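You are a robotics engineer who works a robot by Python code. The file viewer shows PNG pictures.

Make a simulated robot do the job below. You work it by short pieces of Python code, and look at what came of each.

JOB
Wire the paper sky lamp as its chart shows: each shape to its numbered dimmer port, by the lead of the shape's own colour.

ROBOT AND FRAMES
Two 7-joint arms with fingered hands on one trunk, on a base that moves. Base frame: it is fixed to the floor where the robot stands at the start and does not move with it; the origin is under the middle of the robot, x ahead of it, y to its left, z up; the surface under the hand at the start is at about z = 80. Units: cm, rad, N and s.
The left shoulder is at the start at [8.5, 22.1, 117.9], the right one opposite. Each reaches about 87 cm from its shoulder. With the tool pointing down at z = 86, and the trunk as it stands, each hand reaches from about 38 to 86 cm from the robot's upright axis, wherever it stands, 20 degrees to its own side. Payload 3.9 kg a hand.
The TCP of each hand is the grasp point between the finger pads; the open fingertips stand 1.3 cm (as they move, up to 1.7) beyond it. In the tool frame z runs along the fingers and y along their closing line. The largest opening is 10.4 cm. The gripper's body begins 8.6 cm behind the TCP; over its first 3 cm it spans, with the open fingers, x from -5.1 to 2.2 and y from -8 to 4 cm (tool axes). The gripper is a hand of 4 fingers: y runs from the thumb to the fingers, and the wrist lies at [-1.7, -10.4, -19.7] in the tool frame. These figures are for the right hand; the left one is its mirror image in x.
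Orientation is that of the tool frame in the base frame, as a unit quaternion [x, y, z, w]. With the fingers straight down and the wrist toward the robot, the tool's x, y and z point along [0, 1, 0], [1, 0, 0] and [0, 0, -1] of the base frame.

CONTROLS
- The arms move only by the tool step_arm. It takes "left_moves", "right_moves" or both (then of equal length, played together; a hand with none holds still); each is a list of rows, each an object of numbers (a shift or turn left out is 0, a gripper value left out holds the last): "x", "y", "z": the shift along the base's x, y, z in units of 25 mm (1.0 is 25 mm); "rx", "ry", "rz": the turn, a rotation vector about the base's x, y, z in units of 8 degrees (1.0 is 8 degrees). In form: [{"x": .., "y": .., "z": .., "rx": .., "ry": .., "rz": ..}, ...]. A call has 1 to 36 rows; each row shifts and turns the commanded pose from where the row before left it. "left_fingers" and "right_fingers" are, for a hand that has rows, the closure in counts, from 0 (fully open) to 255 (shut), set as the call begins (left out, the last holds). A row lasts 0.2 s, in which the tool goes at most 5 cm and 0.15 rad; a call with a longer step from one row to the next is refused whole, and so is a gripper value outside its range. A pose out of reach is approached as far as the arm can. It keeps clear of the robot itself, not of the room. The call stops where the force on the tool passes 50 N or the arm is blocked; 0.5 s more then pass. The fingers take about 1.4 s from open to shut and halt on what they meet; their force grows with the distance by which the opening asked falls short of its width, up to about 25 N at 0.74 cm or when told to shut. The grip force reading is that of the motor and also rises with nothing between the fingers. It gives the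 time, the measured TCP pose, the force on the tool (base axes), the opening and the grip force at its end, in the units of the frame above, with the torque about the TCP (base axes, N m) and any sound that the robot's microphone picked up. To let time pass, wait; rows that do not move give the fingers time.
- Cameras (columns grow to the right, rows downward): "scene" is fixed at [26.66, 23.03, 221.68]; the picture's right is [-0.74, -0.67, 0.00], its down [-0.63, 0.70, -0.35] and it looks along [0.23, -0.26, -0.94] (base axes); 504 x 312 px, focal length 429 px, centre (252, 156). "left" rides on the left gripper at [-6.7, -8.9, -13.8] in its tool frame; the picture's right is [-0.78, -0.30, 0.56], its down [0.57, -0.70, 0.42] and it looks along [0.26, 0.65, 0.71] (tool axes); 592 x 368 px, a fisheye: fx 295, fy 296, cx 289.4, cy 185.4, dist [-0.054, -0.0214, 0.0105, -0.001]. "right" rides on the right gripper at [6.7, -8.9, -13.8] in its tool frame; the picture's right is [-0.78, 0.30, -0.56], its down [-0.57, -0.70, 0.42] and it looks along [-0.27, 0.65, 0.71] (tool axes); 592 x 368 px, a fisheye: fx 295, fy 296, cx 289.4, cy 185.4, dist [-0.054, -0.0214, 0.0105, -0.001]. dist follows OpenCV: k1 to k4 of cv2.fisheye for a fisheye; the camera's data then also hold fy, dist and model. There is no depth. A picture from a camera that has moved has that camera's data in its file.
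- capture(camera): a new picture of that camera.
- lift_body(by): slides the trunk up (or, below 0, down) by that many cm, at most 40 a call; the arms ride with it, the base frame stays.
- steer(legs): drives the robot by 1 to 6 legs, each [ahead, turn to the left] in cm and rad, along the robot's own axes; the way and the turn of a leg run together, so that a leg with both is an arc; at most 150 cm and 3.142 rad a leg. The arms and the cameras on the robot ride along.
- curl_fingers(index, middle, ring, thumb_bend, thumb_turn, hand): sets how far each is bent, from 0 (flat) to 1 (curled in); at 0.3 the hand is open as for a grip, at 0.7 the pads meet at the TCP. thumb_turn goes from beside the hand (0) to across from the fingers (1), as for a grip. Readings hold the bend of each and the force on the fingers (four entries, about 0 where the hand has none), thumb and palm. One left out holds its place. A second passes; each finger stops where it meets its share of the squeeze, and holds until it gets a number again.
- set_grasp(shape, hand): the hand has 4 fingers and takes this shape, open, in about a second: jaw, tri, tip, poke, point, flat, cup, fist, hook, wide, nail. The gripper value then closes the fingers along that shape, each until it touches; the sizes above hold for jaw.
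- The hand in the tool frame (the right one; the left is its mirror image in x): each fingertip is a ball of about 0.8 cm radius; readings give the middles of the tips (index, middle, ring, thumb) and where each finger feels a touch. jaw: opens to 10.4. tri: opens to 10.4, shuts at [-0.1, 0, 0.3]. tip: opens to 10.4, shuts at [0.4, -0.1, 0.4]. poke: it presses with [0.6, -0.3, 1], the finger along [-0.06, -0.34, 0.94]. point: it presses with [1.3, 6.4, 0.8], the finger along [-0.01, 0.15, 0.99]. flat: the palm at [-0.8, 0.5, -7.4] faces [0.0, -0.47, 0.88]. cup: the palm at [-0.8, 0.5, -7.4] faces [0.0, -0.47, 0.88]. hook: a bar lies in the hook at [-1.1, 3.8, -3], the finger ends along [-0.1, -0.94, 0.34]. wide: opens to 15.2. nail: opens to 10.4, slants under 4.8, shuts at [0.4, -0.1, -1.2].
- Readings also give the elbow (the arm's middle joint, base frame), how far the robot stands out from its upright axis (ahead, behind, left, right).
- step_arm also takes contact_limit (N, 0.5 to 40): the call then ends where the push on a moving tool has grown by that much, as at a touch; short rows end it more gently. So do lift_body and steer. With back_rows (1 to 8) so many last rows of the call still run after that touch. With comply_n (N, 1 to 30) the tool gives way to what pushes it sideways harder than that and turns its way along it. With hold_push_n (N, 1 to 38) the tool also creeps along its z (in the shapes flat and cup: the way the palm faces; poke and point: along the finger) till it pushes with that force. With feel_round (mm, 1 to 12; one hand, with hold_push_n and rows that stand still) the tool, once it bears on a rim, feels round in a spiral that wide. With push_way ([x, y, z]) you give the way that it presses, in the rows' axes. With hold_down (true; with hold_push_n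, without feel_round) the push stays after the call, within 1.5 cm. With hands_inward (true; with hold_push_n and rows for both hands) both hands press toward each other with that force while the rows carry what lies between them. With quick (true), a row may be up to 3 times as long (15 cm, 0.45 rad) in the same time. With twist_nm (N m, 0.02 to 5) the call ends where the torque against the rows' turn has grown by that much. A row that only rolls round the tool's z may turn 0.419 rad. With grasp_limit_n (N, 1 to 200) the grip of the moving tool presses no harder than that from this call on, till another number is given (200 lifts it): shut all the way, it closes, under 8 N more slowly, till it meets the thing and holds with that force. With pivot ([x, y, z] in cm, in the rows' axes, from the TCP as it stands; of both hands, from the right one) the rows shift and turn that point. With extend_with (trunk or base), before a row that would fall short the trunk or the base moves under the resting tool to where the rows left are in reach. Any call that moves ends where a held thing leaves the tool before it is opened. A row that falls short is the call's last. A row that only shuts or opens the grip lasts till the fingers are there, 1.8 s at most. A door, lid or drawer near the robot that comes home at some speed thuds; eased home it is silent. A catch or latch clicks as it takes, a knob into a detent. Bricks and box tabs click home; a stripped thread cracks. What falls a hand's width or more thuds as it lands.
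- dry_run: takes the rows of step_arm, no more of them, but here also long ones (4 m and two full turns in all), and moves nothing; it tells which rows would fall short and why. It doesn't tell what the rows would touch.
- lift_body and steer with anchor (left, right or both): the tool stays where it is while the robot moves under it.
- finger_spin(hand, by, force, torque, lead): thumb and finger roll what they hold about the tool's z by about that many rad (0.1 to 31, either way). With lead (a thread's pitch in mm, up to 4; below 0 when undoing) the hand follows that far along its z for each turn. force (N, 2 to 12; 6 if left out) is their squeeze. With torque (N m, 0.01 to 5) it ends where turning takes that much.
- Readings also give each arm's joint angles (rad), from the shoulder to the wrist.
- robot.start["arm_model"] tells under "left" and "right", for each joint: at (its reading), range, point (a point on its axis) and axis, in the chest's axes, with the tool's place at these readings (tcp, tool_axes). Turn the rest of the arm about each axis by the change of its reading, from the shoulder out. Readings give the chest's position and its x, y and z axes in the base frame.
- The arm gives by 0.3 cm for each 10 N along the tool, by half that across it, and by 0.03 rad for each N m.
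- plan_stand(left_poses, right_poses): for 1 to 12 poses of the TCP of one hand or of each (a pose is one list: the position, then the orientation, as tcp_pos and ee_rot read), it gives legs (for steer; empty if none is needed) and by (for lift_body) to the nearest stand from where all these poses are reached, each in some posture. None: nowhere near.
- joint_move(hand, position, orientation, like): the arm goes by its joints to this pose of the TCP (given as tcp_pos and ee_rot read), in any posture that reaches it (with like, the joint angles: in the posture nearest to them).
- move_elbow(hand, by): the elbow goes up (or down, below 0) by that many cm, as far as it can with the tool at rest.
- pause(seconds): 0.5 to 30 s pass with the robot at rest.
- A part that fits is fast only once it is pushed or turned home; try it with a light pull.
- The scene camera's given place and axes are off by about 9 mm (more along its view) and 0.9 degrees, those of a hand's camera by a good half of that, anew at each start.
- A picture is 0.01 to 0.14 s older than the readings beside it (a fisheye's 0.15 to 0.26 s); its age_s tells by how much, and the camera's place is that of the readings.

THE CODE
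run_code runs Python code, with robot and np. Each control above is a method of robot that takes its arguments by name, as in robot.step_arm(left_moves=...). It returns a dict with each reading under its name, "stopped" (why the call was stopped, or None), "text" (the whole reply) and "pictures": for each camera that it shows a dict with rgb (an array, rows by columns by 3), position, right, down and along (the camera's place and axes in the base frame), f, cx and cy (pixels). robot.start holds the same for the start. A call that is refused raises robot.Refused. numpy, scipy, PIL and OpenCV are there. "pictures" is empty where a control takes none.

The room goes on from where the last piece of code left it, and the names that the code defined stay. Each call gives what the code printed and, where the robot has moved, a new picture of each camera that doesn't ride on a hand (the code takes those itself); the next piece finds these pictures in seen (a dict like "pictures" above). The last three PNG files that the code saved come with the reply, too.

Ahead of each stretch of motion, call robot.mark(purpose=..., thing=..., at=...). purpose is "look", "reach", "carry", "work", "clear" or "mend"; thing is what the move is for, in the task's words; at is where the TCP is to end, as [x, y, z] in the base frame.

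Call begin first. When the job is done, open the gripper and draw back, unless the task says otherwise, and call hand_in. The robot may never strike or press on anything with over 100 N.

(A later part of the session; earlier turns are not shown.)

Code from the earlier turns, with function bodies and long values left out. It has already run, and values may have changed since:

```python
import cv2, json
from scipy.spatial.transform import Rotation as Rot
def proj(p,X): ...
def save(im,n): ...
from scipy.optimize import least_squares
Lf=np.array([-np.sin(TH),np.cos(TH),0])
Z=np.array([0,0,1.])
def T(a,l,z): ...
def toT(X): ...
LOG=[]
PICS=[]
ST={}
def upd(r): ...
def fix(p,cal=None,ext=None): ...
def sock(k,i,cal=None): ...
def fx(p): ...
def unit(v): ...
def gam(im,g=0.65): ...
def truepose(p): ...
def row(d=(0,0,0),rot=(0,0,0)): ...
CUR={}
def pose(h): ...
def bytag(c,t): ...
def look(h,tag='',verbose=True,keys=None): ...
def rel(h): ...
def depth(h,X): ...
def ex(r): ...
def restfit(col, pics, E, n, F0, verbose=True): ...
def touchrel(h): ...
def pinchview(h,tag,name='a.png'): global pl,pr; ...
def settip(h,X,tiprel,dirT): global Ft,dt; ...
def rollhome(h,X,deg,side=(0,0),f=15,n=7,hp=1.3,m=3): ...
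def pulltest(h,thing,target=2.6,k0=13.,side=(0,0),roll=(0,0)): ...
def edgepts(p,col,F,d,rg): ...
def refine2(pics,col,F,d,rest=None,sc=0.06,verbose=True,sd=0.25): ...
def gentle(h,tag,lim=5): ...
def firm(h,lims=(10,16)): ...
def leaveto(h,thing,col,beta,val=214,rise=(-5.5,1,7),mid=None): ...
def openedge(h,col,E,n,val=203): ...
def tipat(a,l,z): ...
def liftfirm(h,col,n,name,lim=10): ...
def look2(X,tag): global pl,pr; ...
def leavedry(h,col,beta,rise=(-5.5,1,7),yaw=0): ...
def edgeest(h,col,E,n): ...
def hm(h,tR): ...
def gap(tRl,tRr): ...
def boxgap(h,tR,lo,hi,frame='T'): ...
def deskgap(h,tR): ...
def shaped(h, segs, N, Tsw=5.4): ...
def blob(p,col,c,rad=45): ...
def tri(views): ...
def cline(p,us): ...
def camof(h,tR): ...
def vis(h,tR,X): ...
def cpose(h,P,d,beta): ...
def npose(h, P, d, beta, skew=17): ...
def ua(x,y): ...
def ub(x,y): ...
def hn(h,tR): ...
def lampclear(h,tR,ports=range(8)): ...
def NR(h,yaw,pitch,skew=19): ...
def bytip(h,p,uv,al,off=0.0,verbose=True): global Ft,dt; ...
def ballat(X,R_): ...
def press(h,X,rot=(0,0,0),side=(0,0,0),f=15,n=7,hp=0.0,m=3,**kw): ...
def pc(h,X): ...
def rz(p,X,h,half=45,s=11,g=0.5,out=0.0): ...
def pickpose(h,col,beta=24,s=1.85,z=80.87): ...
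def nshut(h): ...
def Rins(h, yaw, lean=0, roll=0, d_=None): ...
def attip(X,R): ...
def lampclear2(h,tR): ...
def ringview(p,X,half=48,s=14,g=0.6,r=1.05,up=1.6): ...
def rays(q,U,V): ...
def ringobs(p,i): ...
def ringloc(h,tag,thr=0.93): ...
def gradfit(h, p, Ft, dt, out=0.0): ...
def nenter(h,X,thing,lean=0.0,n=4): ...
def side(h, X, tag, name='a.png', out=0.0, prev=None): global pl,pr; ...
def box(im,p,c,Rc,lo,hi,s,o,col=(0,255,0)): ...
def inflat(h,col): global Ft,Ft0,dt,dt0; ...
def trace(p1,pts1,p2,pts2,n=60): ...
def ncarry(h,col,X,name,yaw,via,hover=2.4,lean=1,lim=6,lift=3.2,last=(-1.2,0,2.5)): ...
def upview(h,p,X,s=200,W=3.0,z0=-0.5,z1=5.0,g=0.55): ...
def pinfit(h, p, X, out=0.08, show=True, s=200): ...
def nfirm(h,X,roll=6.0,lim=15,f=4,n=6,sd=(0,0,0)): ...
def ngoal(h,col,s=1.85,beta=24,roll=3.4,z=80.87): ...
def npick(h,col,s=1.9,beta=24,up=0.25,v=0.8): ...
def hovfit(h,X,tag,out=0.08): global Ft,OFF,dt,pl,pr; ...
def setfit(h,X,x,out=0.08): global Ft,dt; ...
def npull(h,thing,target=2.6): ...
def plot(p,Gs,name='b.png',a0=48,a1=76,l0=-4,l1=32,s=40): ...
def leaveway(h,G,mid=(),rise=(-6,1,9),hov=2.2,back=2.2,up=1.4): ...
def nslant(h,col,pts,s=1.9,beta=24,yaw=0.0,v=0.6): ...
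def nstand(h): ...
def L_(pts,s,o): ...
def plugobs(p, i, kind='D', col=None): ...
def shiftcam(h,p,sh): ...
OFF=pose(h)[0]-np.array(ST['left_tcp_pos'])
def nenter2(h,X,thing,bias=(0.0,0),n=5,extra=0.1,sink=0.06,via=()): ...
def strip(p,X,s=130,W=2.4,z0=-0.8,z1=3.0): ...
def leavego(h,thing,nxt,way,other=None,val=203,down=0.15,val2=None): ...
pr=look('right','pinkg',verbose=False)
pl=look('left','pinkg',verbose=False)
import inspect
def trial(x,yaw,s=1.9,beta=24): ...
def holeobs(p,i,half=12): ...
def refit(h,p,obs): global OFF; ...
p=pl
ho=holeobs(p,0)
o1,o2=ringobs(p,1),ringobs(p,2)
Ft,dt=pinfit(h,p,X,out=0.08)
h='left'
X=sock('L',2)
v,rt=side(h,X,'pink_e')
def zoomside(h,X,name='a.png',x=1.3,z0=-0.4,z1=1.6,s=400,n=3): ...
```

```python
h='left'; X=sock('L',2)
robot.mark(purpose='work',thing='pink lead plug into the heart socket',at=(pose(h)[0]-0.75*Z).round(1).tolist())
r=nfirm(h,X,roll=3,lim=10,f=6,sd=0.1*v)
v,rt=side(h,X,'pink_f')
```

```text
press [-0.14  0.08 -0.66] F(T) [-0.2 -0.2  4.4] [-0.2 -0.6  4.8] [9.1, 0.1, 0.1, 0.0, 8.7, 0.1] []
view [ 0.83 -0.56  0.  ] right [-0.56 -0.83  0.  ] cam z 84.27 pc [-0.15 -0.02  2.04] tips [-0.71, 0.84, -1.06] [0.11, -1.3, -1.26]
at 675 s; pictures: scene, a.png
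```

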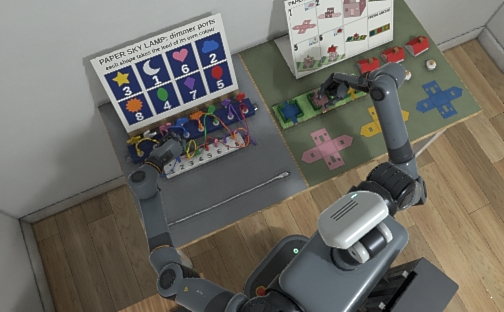

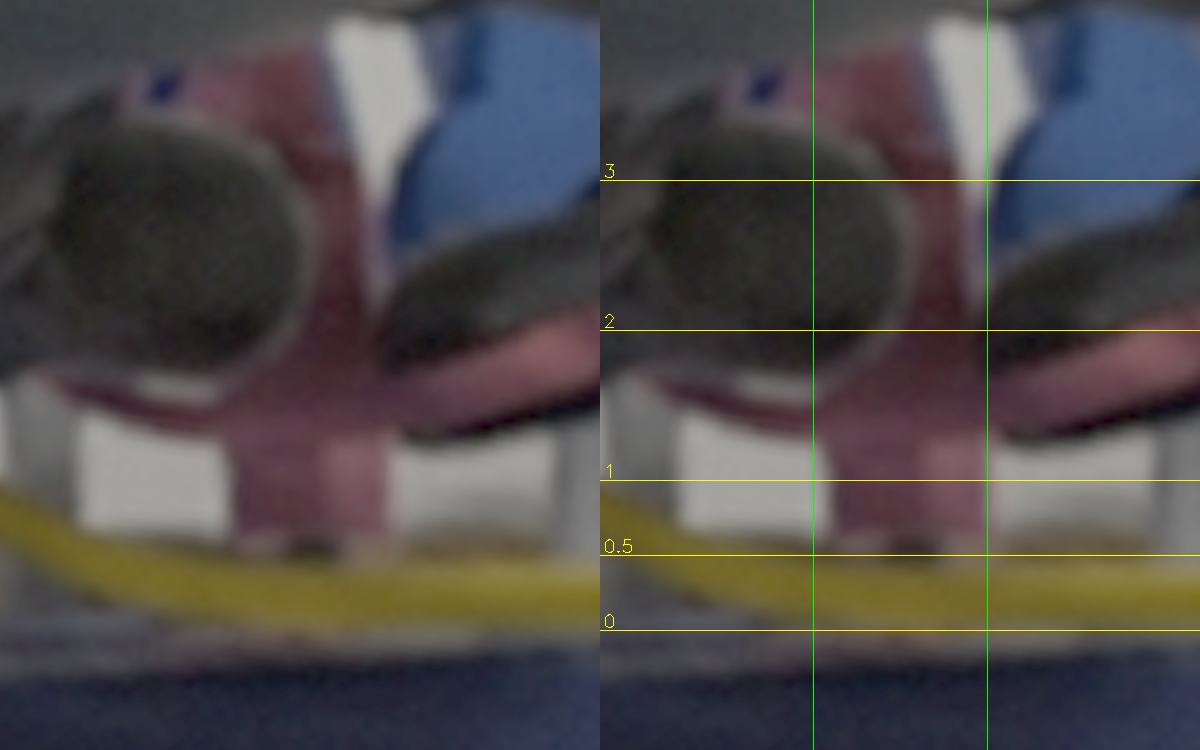

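```python
h='left'; X=sock('L',2)
robot.mark(purpose='work',thing='pink lead plug into the heart socket',at=(pose(h)[0]-0.55*Z).round(1).tolist())
r=press(h,X,rot=np.cross(Z,rt)*1.5,side=-0.04*v,f=13,hp=-0.15,n=12,m=3,left_fingers=255,grasp_limit_n=15)
print(r['text'][-400:])
v,rt=side(h,X,'pink_p2')
```

```text
press [-0.35  0.12 -1.6 ] F(T) [-1.6 -0.8 10. ] [-3.6 -0.2 10.3] [14.6, 0.0, 0.0, 0.1, 14.4, 0.0] []
 0.808, 2.388, 1.258, -1.676, 0.674]
right_elbow: [14.42, -36.09, 94.45]
left joints allow a turn about the tool's z of: [4.014, -1.571]
trunk travel left (down, up): [-64.3, 29.7]
robot x, y, heading: [15.39, -0.3, -0.007]
stands out: [72.5, 23.5, 36.0, 55.8]
chest position: [14.86, -0.05, 118.87]
chest axes: [[1.0, -0.0018, 0.0019], [0.0018, 1.0, -0.0001], [-0.0019, 0.0001, 1.0]]
stops so far: 1
view [ 0.84 -0.55  0.  ] right [-0.55 -0.84  0.  ] cam z 83.37 pc [-0.45 -0.1   1.11] tips [-0.77, 0.69, -1.0] [0.12, -1.04, -1.4]
at 678 s; pictures: scene, a.png
```

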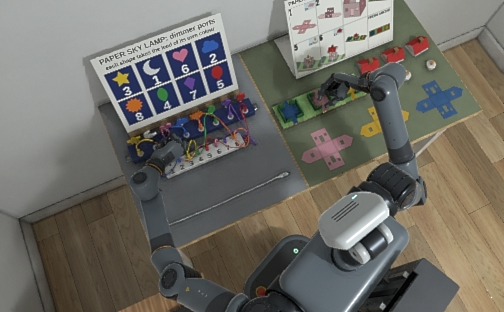

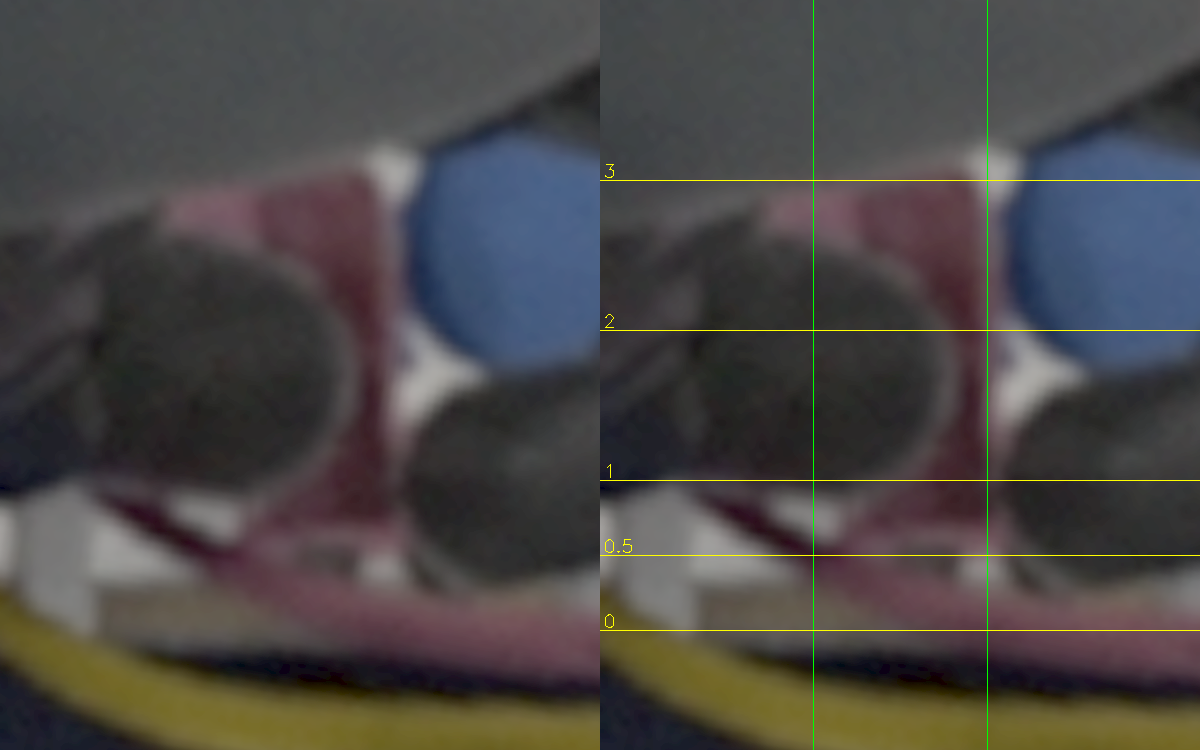

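```python
print(type(PICS),len(PICS))
k=PICS[0] if isinstance(PICS,list) else None
print([x for x in k.keys() if x!='rgb'])
out=[];last=None
for p in PICS:
    tg=p.get('tag'); 
    if tg!=last: out.append(f"{tg}@{p.get('t',p.get('time',''))}"); last=tg
print(' '.join(out)[:6000])
```

```text
<class 'list'> 460
['position', 'right', 'down', 'along', 'f', 'cx', 'cy', 'fy', 'dist', 'model', 'age_s', 'cam', 'tag', 'r', 'pose', 'ext']
start@ tip@ drive@ park@ mid@ park2@ mid2@ hov@ down@ closed@ reopen@ down2@ closed2@ lift@ turned@ @ h8@ @ in8@ in8b@ sq8@ nail@ lost@ @ o2@ @ o2@ o3@ o4@ o5@ o6@ o7@ o8@ o9@ o10@ o11@ o12@ o13@ rel8@ @ p1@ p2@ p3@ p4@ p5@ p6@ p7@ p8@ p9@ p10@ p11@ p12@ p13@ p14@ p15@ q1@ @ q2@ q3@ q4@ c2a@ c2b@ c2c@ c2d@ c2e@ c2f@ c2g@ c2h@ c2i@ c2j@ c2k@ c2l@ pinkf@ pe@ pinke@ pg@ pinkh@ p6@ p6b@ p6c@ p6d@ p6e@ r0@ rf@ rd@ rl@ rv@ rs@ rn@ rn2@ rc@ rede@ rg0@ rg@ rg2@ rg3@ rg4@ rg5@ rg6@ rg7@ rg8@ rg9@ rg10@ rg11@ redh@ r5@ r5b@ r5c@ r5d@ r5e@ r5f@ greenf@ greene@ gg@ gg2@ greenh@ g4x@ g4b@ g4c@ g4d@ g4e@ yellowf@ y0@ yellowe@ yg@ yg2@ y1@ yellowh@ yd@ yellowf@ yellowe@ yg3@ yg4@ s@ y0@ yellowh@ ye@ ye2@ ye3@ ye4@ ye5@ bluef@ s@ bluee@ b2@ s@ b3@ b4@ s@ b5@ b6@ b7@ s@ b8@ b9@ b10@ b11@ b12@ b13@ b14@ b15@ b16@ bg1@ bh@ bh2@ be1@ be2@ be3@ bl@ s@ bluef@ bc@ bc2@ bluef@ bn@ bn2@ bn3@ bn4@ bn5@ bL@ s@ bL@ bL2@ bL3@ bL4@ bL5@ bL6@ bL7@ s@ c1@ c2@ c3@ c4@ c5@ s2@ c6@ redf@ redp@ redh@ redh2@ red1@ red2@ red3@ red4@ red5@ red6@ red7@ s3@ purplef@ purp@ purh@ pur1@ pur2@ pur3@ pur4@ pur5@ pur6@ orangef@ orap@ orah@ ora1@ ora2@ ora3@ ora4@ ora5@ yellowf@ yelp@ yelh@ yel1@ yel2@ yel3@ yel4@ greenf@ grep@ greh@ gre1@ gre2@ gre3@ gre4@ gre5@ pinkf@ pinkg@ pinkf@ pink_pre@ pink_c1@ pinkf@ pink_p@ pink_h@ pink_e@ pink_f@ pink_p2@
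at 678 s; pictures: none, as the robot has not moved
```

```python
def sidepic(p,X,s=60):
    q=fx(p); v=unit((X-q['position'])*[1,1,0]); rt=np.cross(v,Z)
    xs=(np.arange(4*s)+.5)/s-2; zs=4.2-(np.arange(5*s)+.5)/s
    uv=proj(q,X+xs[None,:,None]*rt+zs[:,None,None]*Z).astype(np.float32); return gam(cv2.remap(p['rgb'],uv[...,0],uv[...,1],cv2.INTER_CUBIC),0.55).copy(),v
rowsI=[]
for pre,i,n in [('red',7,7),('pur',6,6),('ora',4,5),('gre',5,5)]:
    ims=[]
    for k in range(1,8):
        if k<=n:
            try:
                p=bytag('left',pre+str(k)); im,v_=sidepic(p,sock('L',i)); r=p['r']
                tp=np.array(r['left_fingertips']); t=np.array(r['left_tcp_pos']); R=Rot.from_quat(r['left_ee_rot']).as_matrix(); c=toT(t+R@(tp[0]+tp[3])/2-sock('L',i)); e=unit(R@(tp[0]-tp[3])*[1,1,0]); f=np.cross(Z,e)
                print(pre,k,'t',round(r['time_s'],1),'pc',c.round(2),'pc.f %.2f'%(c@toT(f)),'f',toT(f).round(2)[:2],'dist %.2f'%np.linalg.norm(tp[0]-tp[3]),'F',toT(np.array(r['left_wrist_force'])).round(1),'g',r['left_finger forces'][0],'zt %.0f'%np.degrees(np.arcsin(-R[2,2])),[e_ for e_ in ex(r) if 'stops' not in e_])
            except Exception as e: im=np.zeros((300,240,3),np.uint8); print(pre,k,e)
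        else: im=np.zeros((300,240,3),np.uint8)
        ims.append(im)
    rowsI.append(np.concatenate(ims,1))
save(np.concatenate(rowsI,0),'a.png')
for tg in ('pink_e','pink_f','pink_p2'):
    r=bytag('left',tg)['r']; i=2
    tp=np.array(r['left_fingertips']); t=np.array(r['left_tcp_pos']); R=Rot.from_quat(r['left_ee_rot']).as_matrix(); c=toT(t+R@(tp[0]+tp[3])/2-sock('L',i)); e=unit(R@(tp[0]-tp[3])*[1,1,0]); f=np.cross(Z,e)
    print(tg,'pc',c.round(2),'pc.f %.2f'%(c@toT(f)),'f',toT(f).round(2)[:2],'dist %.2f'%np.linalg.norm(tp[0]-tp[3]),'F',toT(np.array(r['left_wrist_force'])).round(1),'g',r['left_finger forces'][0],'zt %.0f'%np.degrees(np.arcsin(-R[2,2])),'dz',(R@(tp[0]-tp[3]))[2].round(2))
```

```text
red 1 'r'
red 2 'r'
red 3 'r'
red 4 'r'
red 5 'r'
red 6 'r'
red 7 'r'
pur 1 'r'
pur 2 'r'
pur 3 'r'
pur 4 'r'
pur 5 'r'
pur 6 'r'
ora 1 'r'
ora 2 'r'
ora 3 'r'
ora 4 'r'
ora 5 'r'
gre 1 'r'
gre 2 'r'
gre 3 'r'
gre 4 'r'
gre 5 'r'
Traceback (most recent call last):
  File "code348", line 20, in <module>
    r=bytag('left',tg)['r']; i=2
      ~~~~~~~~~~~~~~~~^^^^^
KeyError: 'r'
at 678 s; pictures: a.png
```

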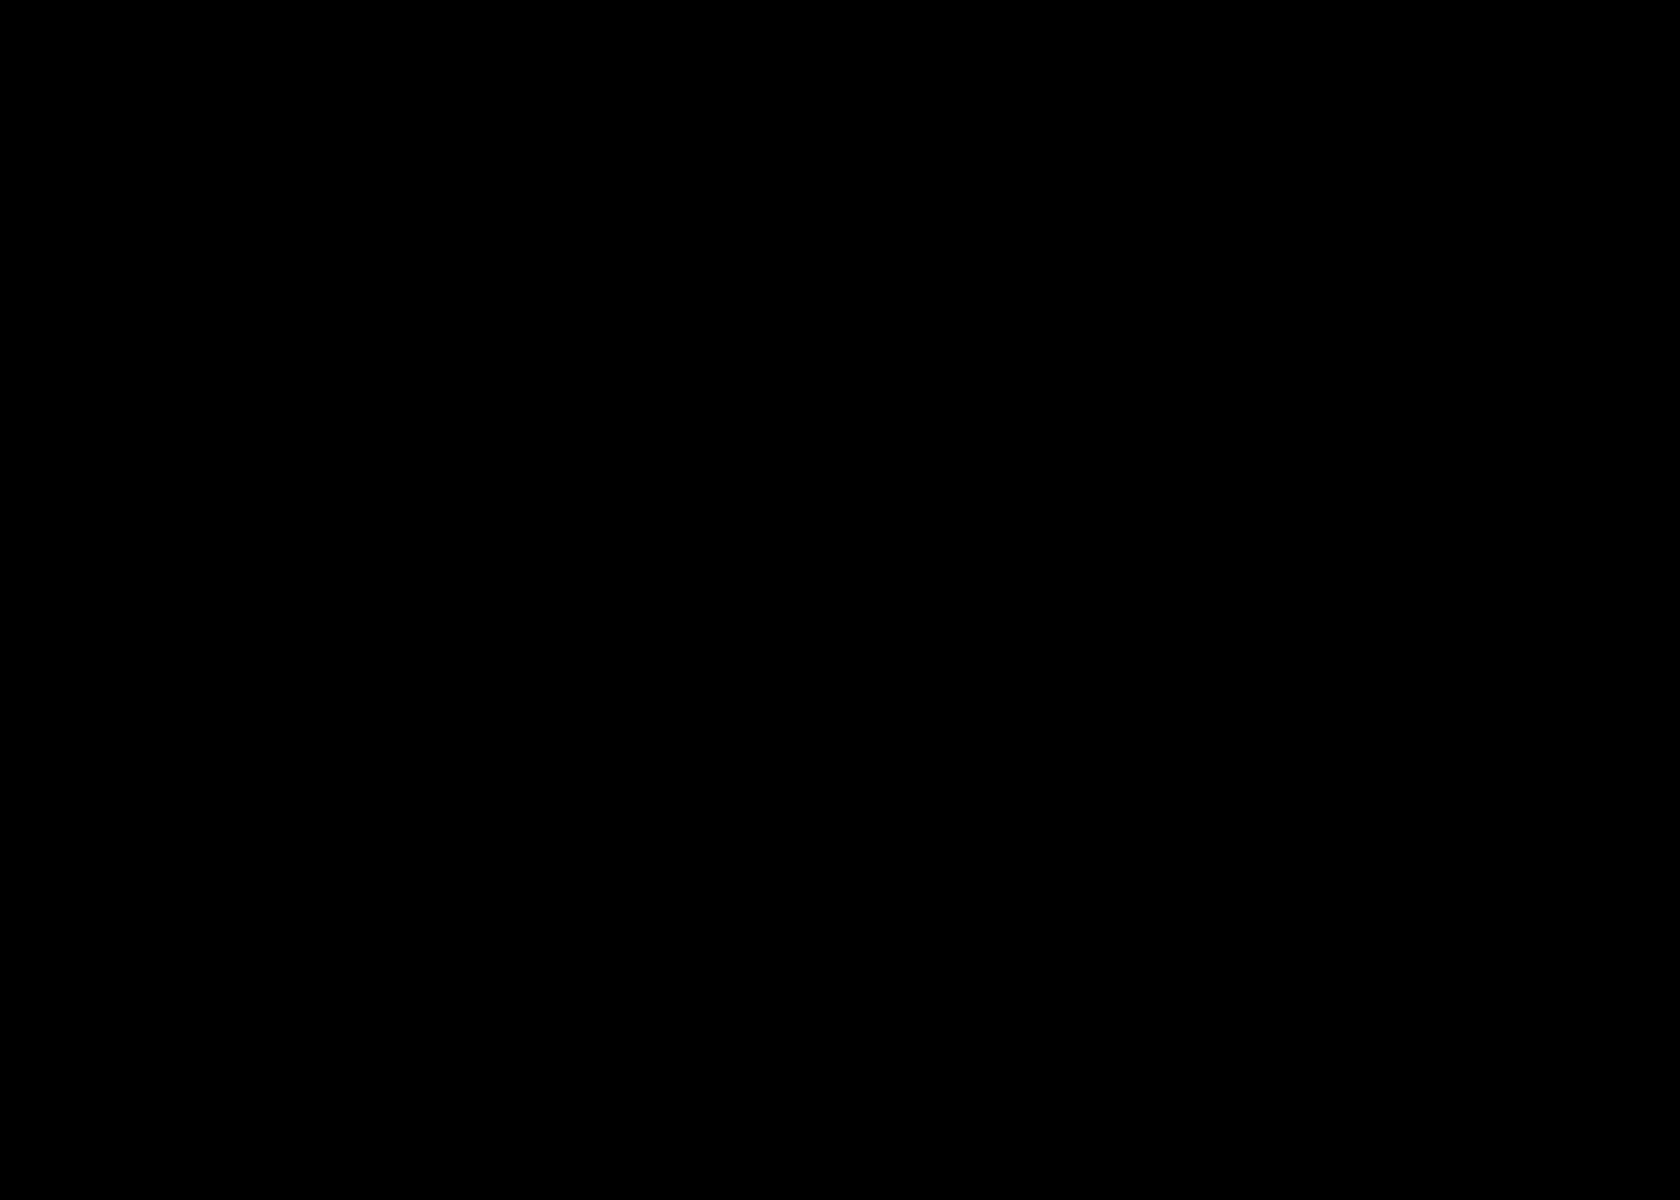

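```python
p=bytag('left','red1'); print([x for x in p if x!='rgb'])
def readingof(p,h='left'):
    t=p['pose'][0] if 'pose' in p else None
    best=min(LOG,key=lambda r:np.linalg.norm(np.array(r[h+'_tcp_pos'])-t)); return best
def info(tg,r,X,h='left'):
    tp=np.array(r[h+'_fingertips']); t=np.array(r[h+'_tcp_pos']); R=Rot.from_quat(r[h+'_ee_rot']).as_matrix(); c=toT(t+R@(tp[0]+tp[3])/2-X); e=unit(R@(tp[0]-tp[3])*[1,1,0]); f=np.cross(Z,e)
    print(tg,'t',round(r['time_s']),'pc',c.round(2),'pc.f %.2f'%(c@toT(f)),'pc.e %.2f'%(c@toT(e)),'d %.2f'%np.linalg.norm(tp[0]-tp[3]),'F',toT(np.array(r[h+'_wrist_force'])).round(1),'g',r[h+'_finger forces'][0],'zt %.0f'%np.degrees(np.arcsin(-R[2,2])),'dz %.2f'%(R@(tp[0]-tp[3]))[2],[e_[:30] for e_ in ex(r) if 'stops' not in e_])
rowsI=[]
for tags,i in [(['red%d'%k for k in range(1,8)],7),(['pur%d'%k for k in range(1,7)],6),(['ora%d'%k for k in range(1,6)],4),(['gre%d'%k for k in range(1,6)],5),(['pink_e','pink_f','pink_p2'],2)]:
    ims=[np.zeros((300,240,3),np.uint8)]*7
    for k,tg in enumerate(tags):
        try:
            p=bytag('left',tg); ims[k]=sidepic(p,sock('L',i))[0]; info(tg,readingof(p),sock('L',i))
        except Exception as e: print(tg,repr(e))
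    rowsI.append(np.concatenate(ims,1))
save(np.concatenate(rowsI,0),'a.png')
```

```text
['position', 'right', 'down', 'along', 'f', 'cx', 'cy', 'fy', 'dist', 'model', 'age_s', 'cam', 'tag', 'pose', 'tips', 'ext', 'ob', 'est']
red1 t 513 pc [-0.63 -0.1   2.37] pc.f -0.62 pc.e -0.16 d 2.33 F [ 0.  -1.1 -0.2] g 3.5 zt 24 dz -0.16 ['stopped in row 12 (left hand):']
red2 t 515 pc [-0.42 -0.33  2.39] pc.f -0.53 pc.e 0.10 d 2.19 F [ 0.8 -0.8  4.9] g 10.2 zt 24 dz -0.24 []
red3 t 516 pc [-0.37 -0.01  1.9 ] pc.f -0.33 pc.e -0.15 d 2.27 F [ 0.6 -0.3  8.3] g 10.5 zt 26 dz -0.20 []
red4 t 518 pc [-0.3   0.02  1.47] pc.f -0.27 pc.e -0.13 d 2.25 F [ 0.2 -0.6  8.1] g 15.1 zt 26 dz -0.32 ['heard: snap']
red5 t 521 pc [-0.33  0.04  1.41] pc.f -0.29 pc.e -0.17 d 2.23 F [-0.8 -0.9 -3.6] g 15.9 zt 28 dz -0.11 []
red6 t 520 pc [-0.37  0.04  1.39] pc.f -0.32 pc.e -0.18 d 2.25 F [-0.2  0.2 12.6] g 15.6 zt 27 dz -0.33 []
red7 t 521 pc [-0.33  0.04  1.41] pc.f -0.29 pc.e -0.17 d 2.23 F [-0.8 -0.9 -3.6] g 15.9 zt 28 dz -0.11 []
pur1 t 539 pc [-0.26 -0.04  2.34] pc.f -0.26 pc.e 0.06 d 2.33 F [0.2 0.6 3.4] g 6.1 zt 27 dz -0.35 ['a touch in row 13; it went on ']
pur2 t 541 pc [-0.2   0.24  2.27] pc.f -0.22 pc.e -0.23 d 2.29 F [ 1.1 -0.2  3.2] g 14.5 zt 27 dz -0.23 []
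pur3 t 543 pc [-0.35 -0.03  1.91] pc.f -0.34 pc.e 0.07 d 2.33 F [ 1.4  0.9 13.1] g 14.2 zt 26 dz -0.60 []
pur4 t 545 pc [-0.38  0.2   1.42] pc.f -0.39 pc.e -0.17 d 2.20 F [ 0.5  0.6 11.1] g 14.1 zt 27 dz -0.51 ['heard: snap']
pur5 t 546 pc [-0.39  0.13  1.38] pc.f -0.40 pc.e -0.10 d 2.27 F [ 1.4  0.1 15.7] g 14.6 zt 27 dz -0.38 []
pur6 t 548 pc [-0.34  0.36  1.51] pc.f -0.37 pc.e -0.32 d 2.09 F [-3.4 -1.2 -4.1] g 16.4 zt 27 dz -0.34 []
ora1 t 572 pc [-0.04 -0.19  2.61] pc.f -0.05 pc.e 0.19 d 2.18 F [ 0.6 -0.6  2.2] g 7.2 zt 30 dz -0.36 ['a touch in row 13; it went on ']
ora2 t 573 pc [-0.1   0.01  2.43] pc.f -0.10 pc.e -0.01 d 2.10 F [ 2.5 -2.2  3.1] g 15.4 zt 29 dz -0.39 []
ora3 t 577 pc [-0.35  0.19  2.13] pc.f -0.35 pc.e -0.20 d 2.12 F [ 1.7 -1.4 11.9] g 14.5 zt 29 dz -0.46 []
ora4 t 579 pc [-0.25  0.2   1.59] pc.f -0.25 pc.e -0.20 d 2.12 F [-1.1 -1.  14.5] g 15.1 zt 29 dz -0.43 ['heard: snap']
ora5 t 582 pc [-0.24  0.25  1.51] pc.f -0.24 pc.e -0.25 d 1.97 F [-1.6 -1.2 -4.5] g 16.8 zt 29 dz -0.20 []
gre1 t 631 pc [-0.52  0.3   2.68] pc.f -0.55 pc.e -0.24 d 2.13 F [ 1.  -1.   2.4] g 6.5 zt 28 dz -0.11 ['a touch in row 15; it went on ']
gre2 t 632 pc [-0.29  0.15  2.6 ] pc.f -0.31 pc.e -0.11 d 2.12 F [ 0.4 -0.6  4.4] g 10.0 zt 28 dz -0.16 []
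gre3 t 635 pc [-0.38  0.3   1.92] pc.f -0.42 pc.e -0.25 d 2.07 F [ 2.6 -1.  12.2] g 15.1 zt 29 dz -0.31 []
gre4 t 637 pc [-0.22  0.18  1.65] pc.f -0.24 pc.e -0.15 d 2.07 F [ 0.1  0.3 13.7] g 15.3 zt 30 dz -0.37 ['heard: snap']
gre5 t 639 pc [-0.22  0.28  1.71] pc.f -0.26 pc.e -0.25 d 2.19 F [-1.1 -0.8 -5. ] g 16.0 zt 30 dz -0.19 []
pink_e t 674 pc [-0.39  0.15  2.4 ] pc.f -0.41 pc.e -0.08 d 2.44 F [ 1.  -0.2  2.1] g 3.6 zt 29 dz -0.42 ['a touch in row 12; it went on ']
pink_f t 675 pc [-0.12  0.09  2.02] pc.f -0.13 pc.e -0.07 d 2.30 F [-0.2 -0.6  4.8] g 9.1 zt 30 dz -0.37 []
pink_p2 t 678 pc [-0.42  0.02  1.09] pc.f -0.42 pc.e 0.03 d 1.99 F [-3.6 -0.2 10.3] g 14.6 zt 29 dz -0.65 []
at 678 s; pictures: a.png
```

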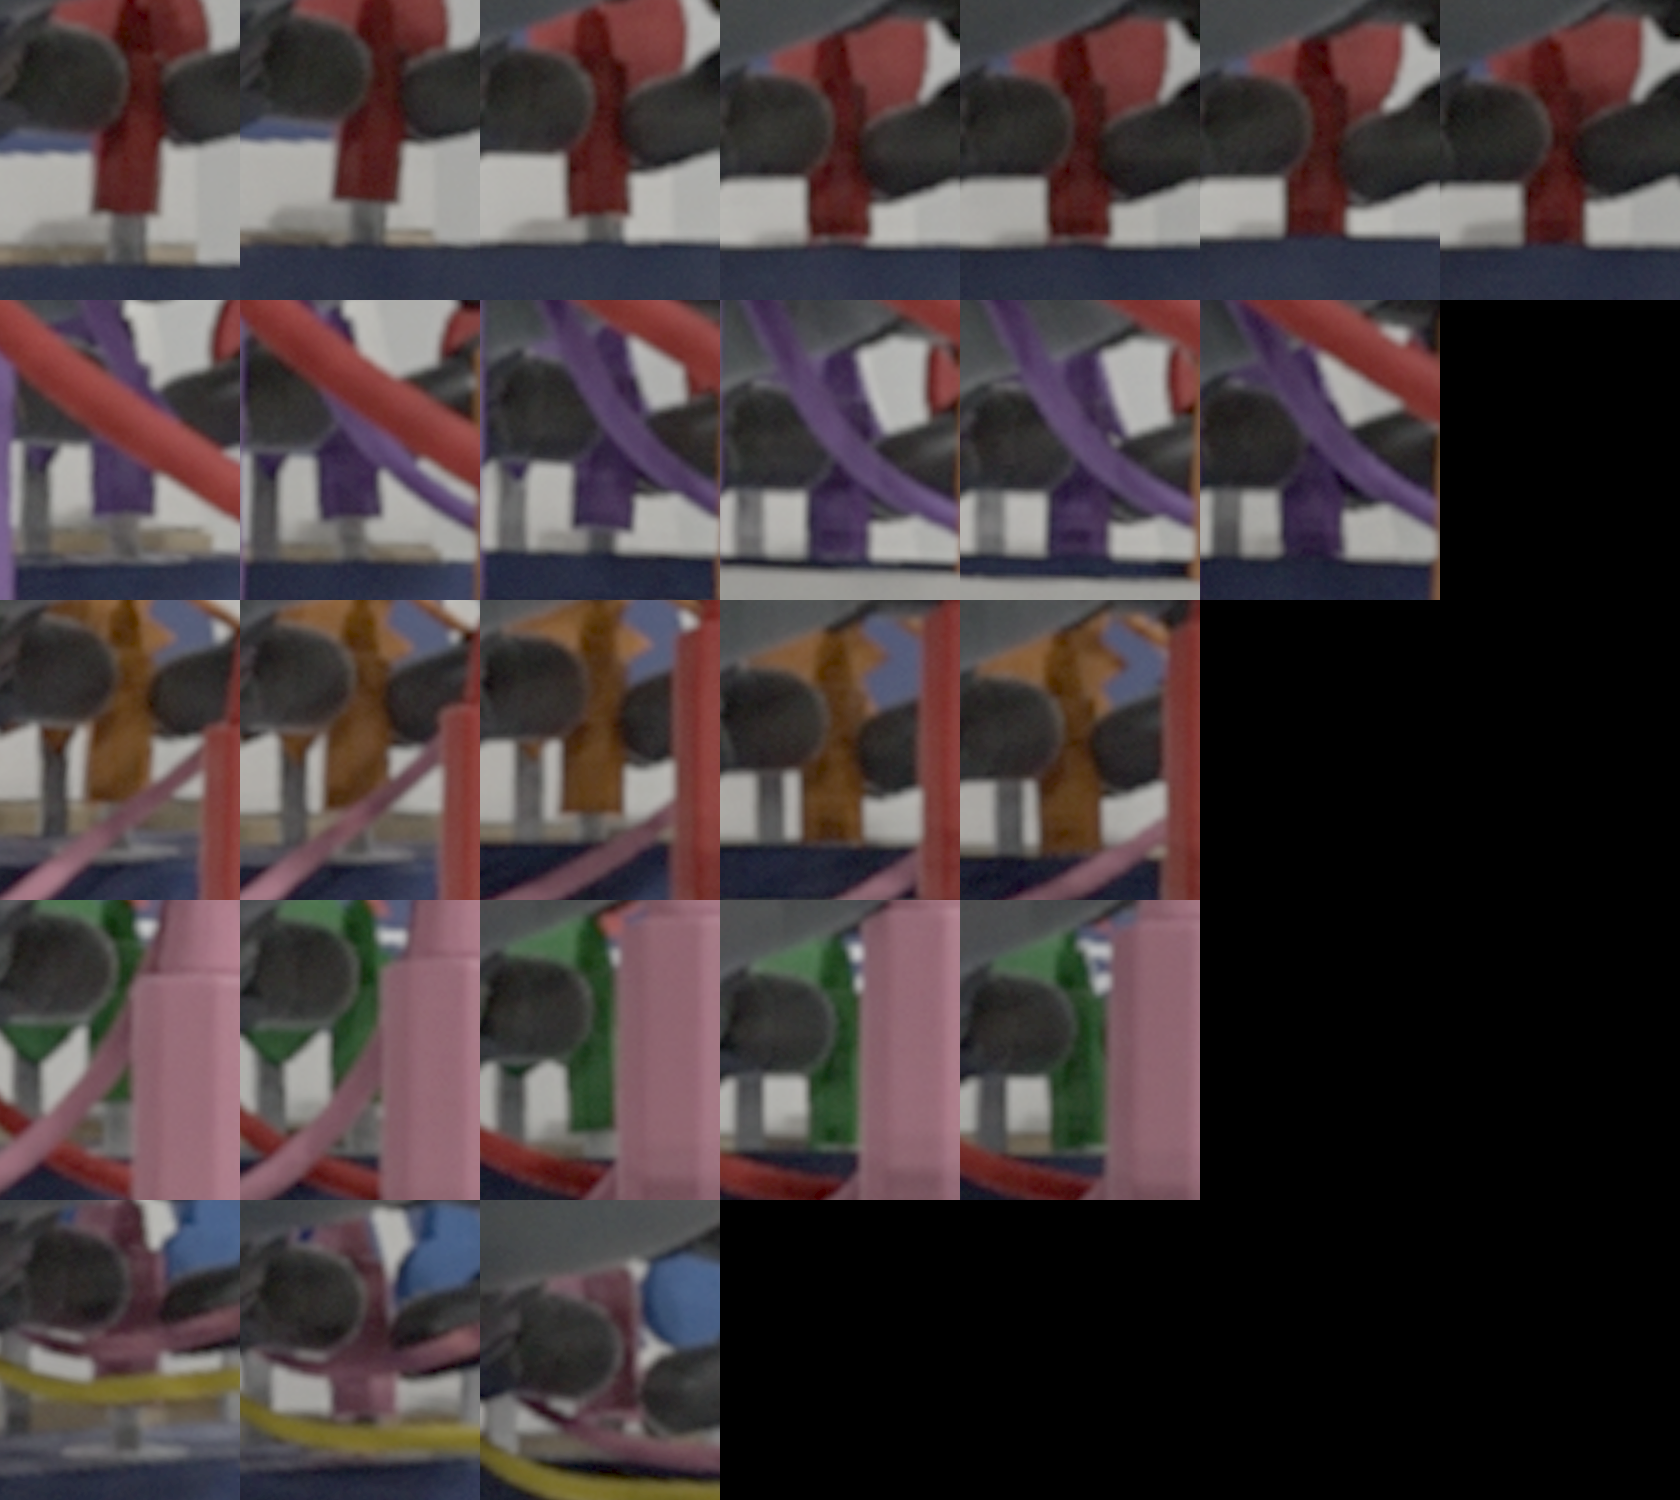

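```python
h='left'; X=sock('L',2)
for r in LOG[-4:]:
    t=np.array(r[h+'_tcp_pos']); F=np.array(r[h+'_wrist_force']); M=np.array(r[h+'_wrist_torque'])*100
    print(round(r['time_s'],1),'F',toT(F).round(1),'M about socket (N cm)',toT(M+np.cross(t-X,F)).round(1),r.get(h+'_touch'),r[h+'_bend'])
t,R=pose(h); print(lampclear2(h,(t,R)))
tp=np.array(ST[h+'_fingertips']); print(toT(t+tp@R.T-X).round(2))
for k in (0,3): print('touch',k,toT(t+R@np.array(ST[h+'_touch'][k])-X).round(2))
pr=look('right','pink_j',verbose=False)
im=np.mean([pr['rgb']]+[robot.capture(camera='right')['pictures']['right']['rgb'] for _ in range(4)],0).astype(np.uint8)
save(cv2.resize(gam(im)[105:185,50:130],None,fx=12,fy=12,interpolation=cv2.INTER_LANCZOS4),'c.png')
zoomside(h,X,x=2.2,z0=-0.4,z1=3.2,s=280)
save(cv2.resize(gam(pl['rgb']),None,fx=2.4,fy=2.4,interpolation=cv2.INTER_CUBIC),'b.png')
```

```text
669.6 F [-0.4  0.  -0.3] M about socket (N cm) [-0.4 -0.8 -1.1] [[-0.45, 0.29, -0.89], None, None, [-0.11, -0.69, -1.01]] [0.75, 0.98, 0.99, 0.5, 1.0]
673.5 F [ 1.  -0.2  2.1] M about socket (N cm) [-0.1  0.3 -1.9] [[-0.43, 0.35, -0.67], None, None, [0.05, -0.66, -1.13]] [0.75, 0.98, 1.0, 0.5, 1.0]
675.2 F [-0.2 -0.6  4.8] M about socket (N cm) [ 1.6 -4.4  1.3] [[-0.32, 0.32, -0.43], None, None, [0.03, -0.7, -0.71]] [0.75, 1.0, 1.0, 0.5, 1.0]
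677.9 F [-3.6 -0.2 10.3] M about socket (N cm) [-2.3 13.3 -0.2] [[-0.28, 0.35, -0.56], None, None, [0.08, -0.6, -0.64]] [0.75, 1.0, 1.0, 0.5, 1.0]
('plugs', (0.2, 3, 3), 'shapes', (2.2, 12), 'cam', [65.1, 41.4, 83.4], 'lampplugs', (1.7, 3, 1), 'box', 2.3)
[[-0.56 -1.03  0.79]
 [-3.71  0.75  4.53]
 [-3.18  1.34  6.39]
 [-0.34  0.83  1.44]]
touch 0 [ 0.09 -0.71  0.93]
touch 3 [0.27 0.28 1.11]
at 678 s; pictures: c.png, a.png, b.png
```

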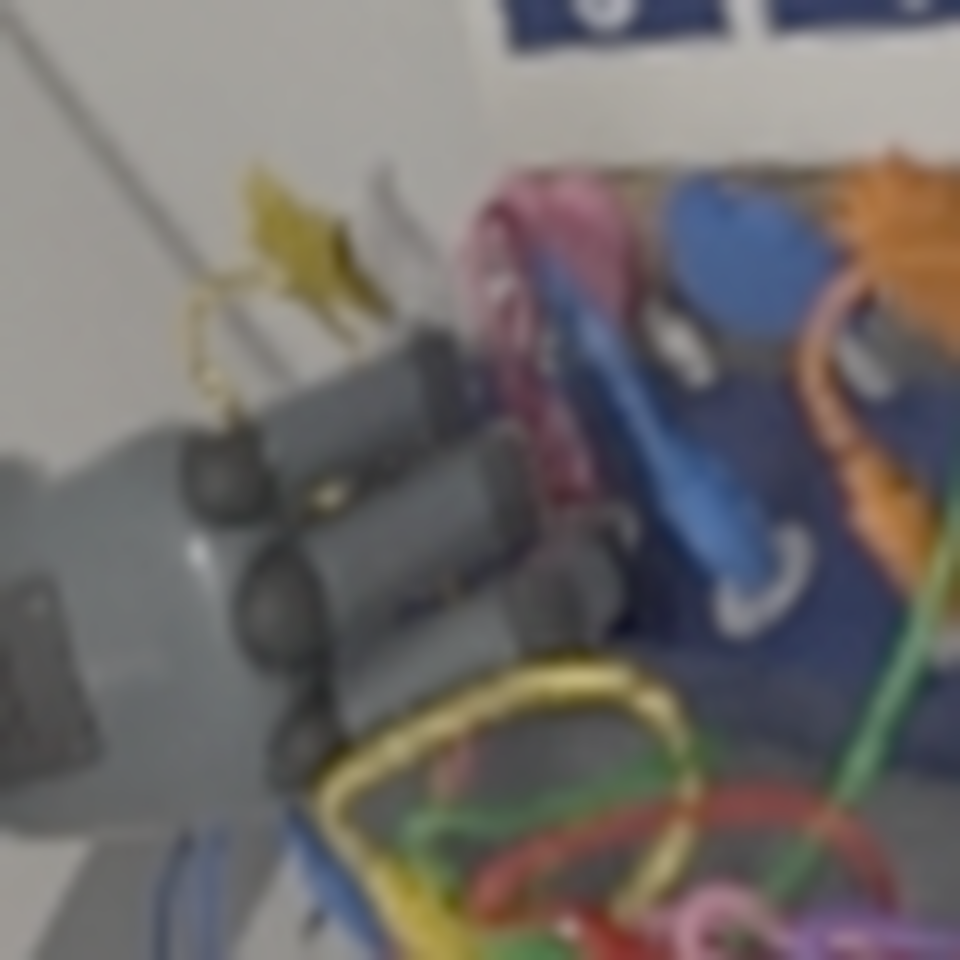

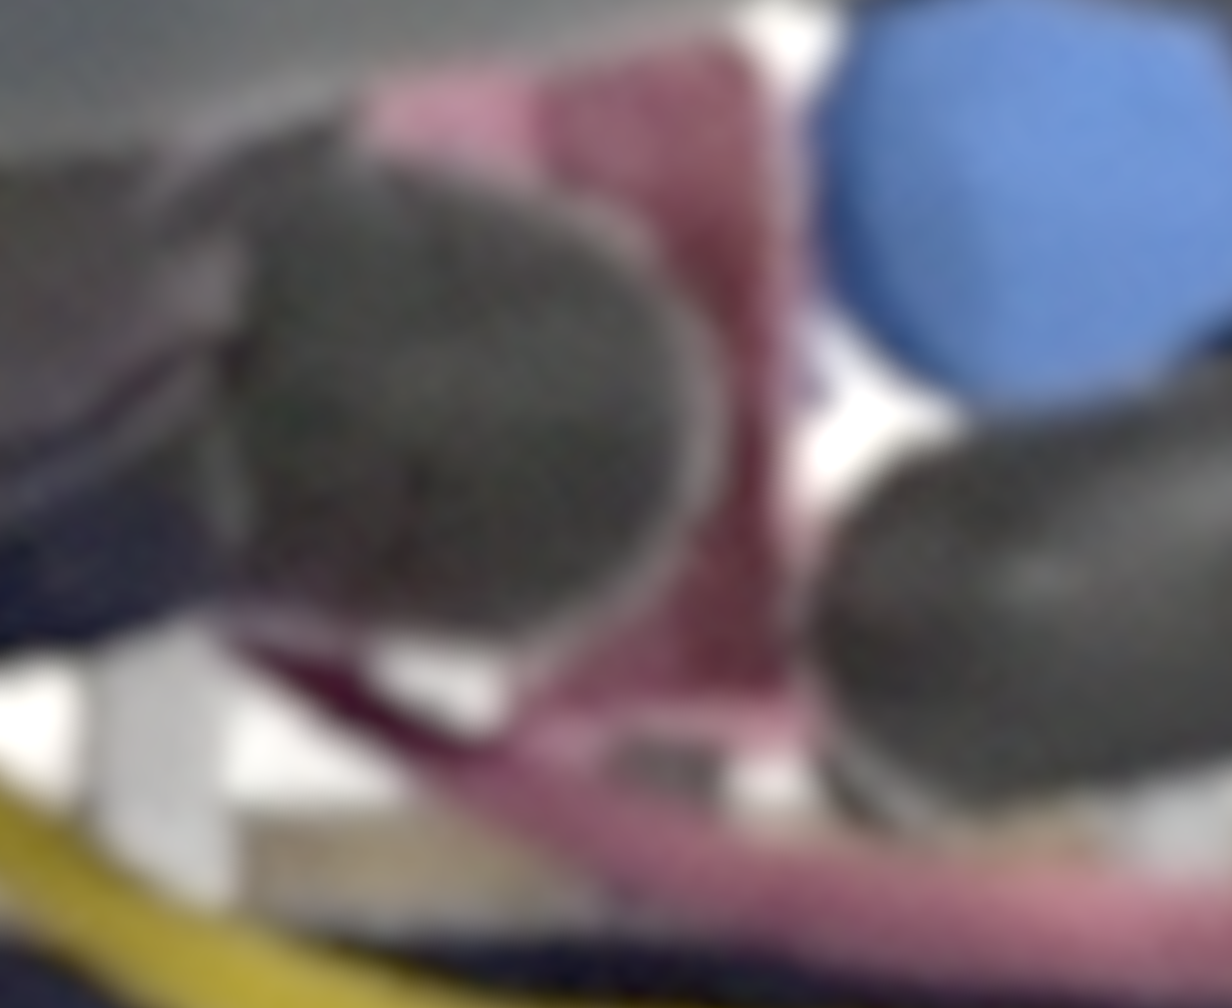

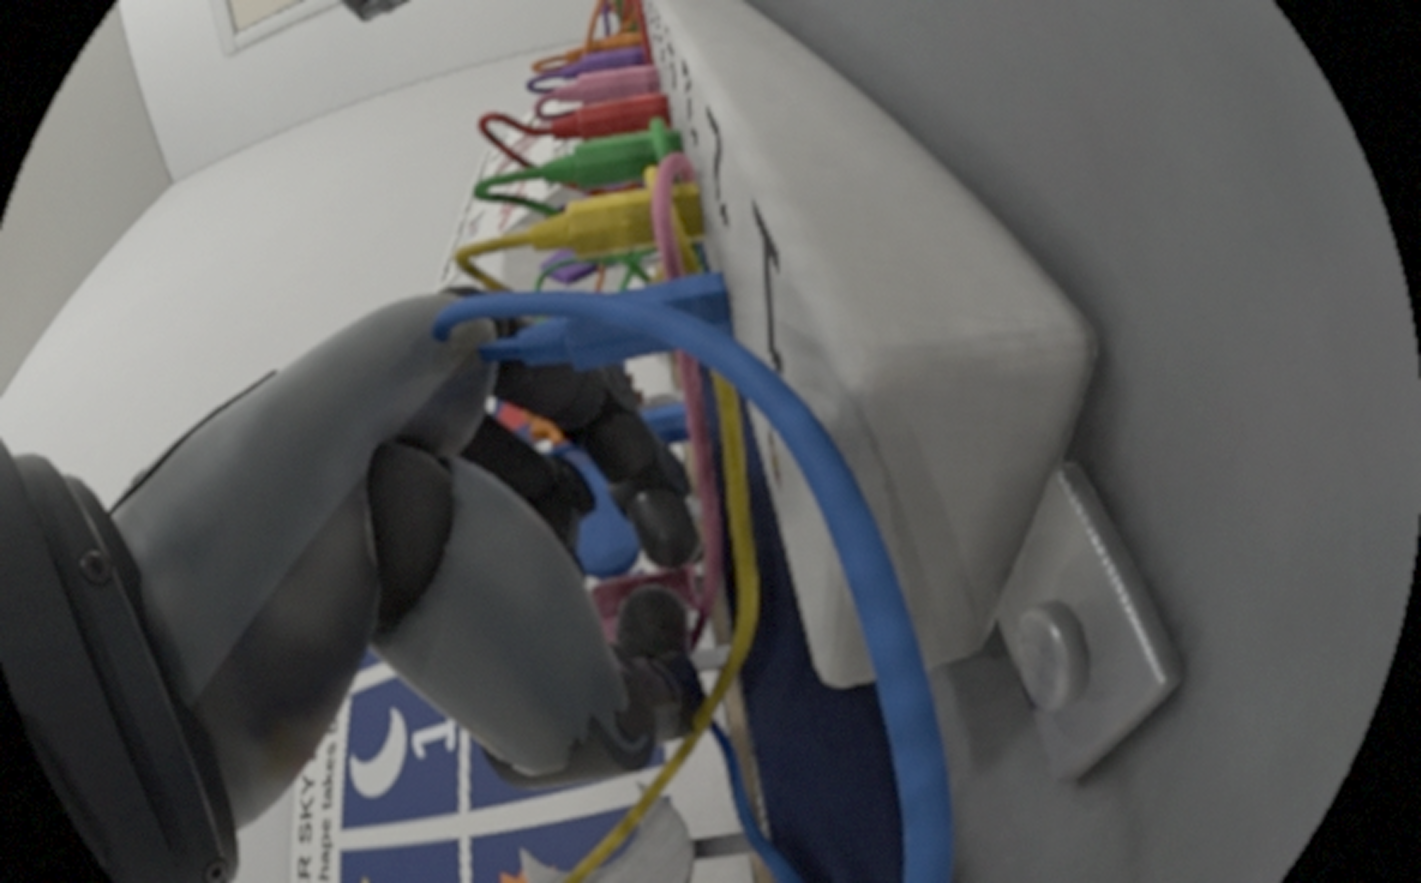

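```python
h='left'; X=sock('L',2); t,R=pose(h)
robot.mark(purpose='mend',thing='pink lead plug into the heart socket',at=(t-0.3*v).round(1).tolist())
piv=X+T(0.18,-0.2,1.0)
r=upd(robot.step_arm(left_moves=[row(-0.3*v/4,Lf*3.0/4)]*4+[row()]*3,hold_push_n=4,push_way=[0,0,-1],pivot=(piv-t).round(2).tolist()))
def rep(r,X,h='left'):
    t=np.array(r[h+'_tcp_pos']); R=Rot.from_quat(r[h+'_ee_rot']).as_matrix(); F=np.array(r[h+'_wrist_force']); M=np.array(r[h+'_wrist_torque'])*100
    info('',r,X,h); m=r.get(h+'_mean force')
    print('mean',None if m is None else toT(np.array(m)).round(1),'M',toT(M+np.cross(t-X,F)).round(1),'ff',r[h+'_finger forces'],'touch',[toT(t+R@np.array(x)-X).round(2).tolist() for x in (r.get(h+'_touch') or []) if x])
rep(r,X); v,rt=side(h,X,'pink_m1',name='b.png'); zoomside(h,X,x=2.2,z0=-0.4,z1=3.2,s=280)
```

```text
t 680 pc [-0.47  0.17  1.17] pc.f -0.49 pc.e -0.05 d 2.09 F [ 1.5 -0.8  4.5] g 13.6 zt 31 dz -0.67 []
mean [ 1.4 -1.9  4.3] M [-1.2  1.1  0.7] ff [13.6, 0.0, 0.1, 0.0, 12.7, 0.1] touch [[0.14, -0.46, 0.85], [0.31, 0.53, 1.13]]
view [ 0.83 -0.55  0.  ] right [-0.55 -0.83  0.  ] cam z 84.06 pc [-0.5   0.05  1.19] tips [-0.8, 0.73, -1.05] [0.24, -1.07, -1.27]
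at 680 s; pictures: scene, b.png, a.png
```

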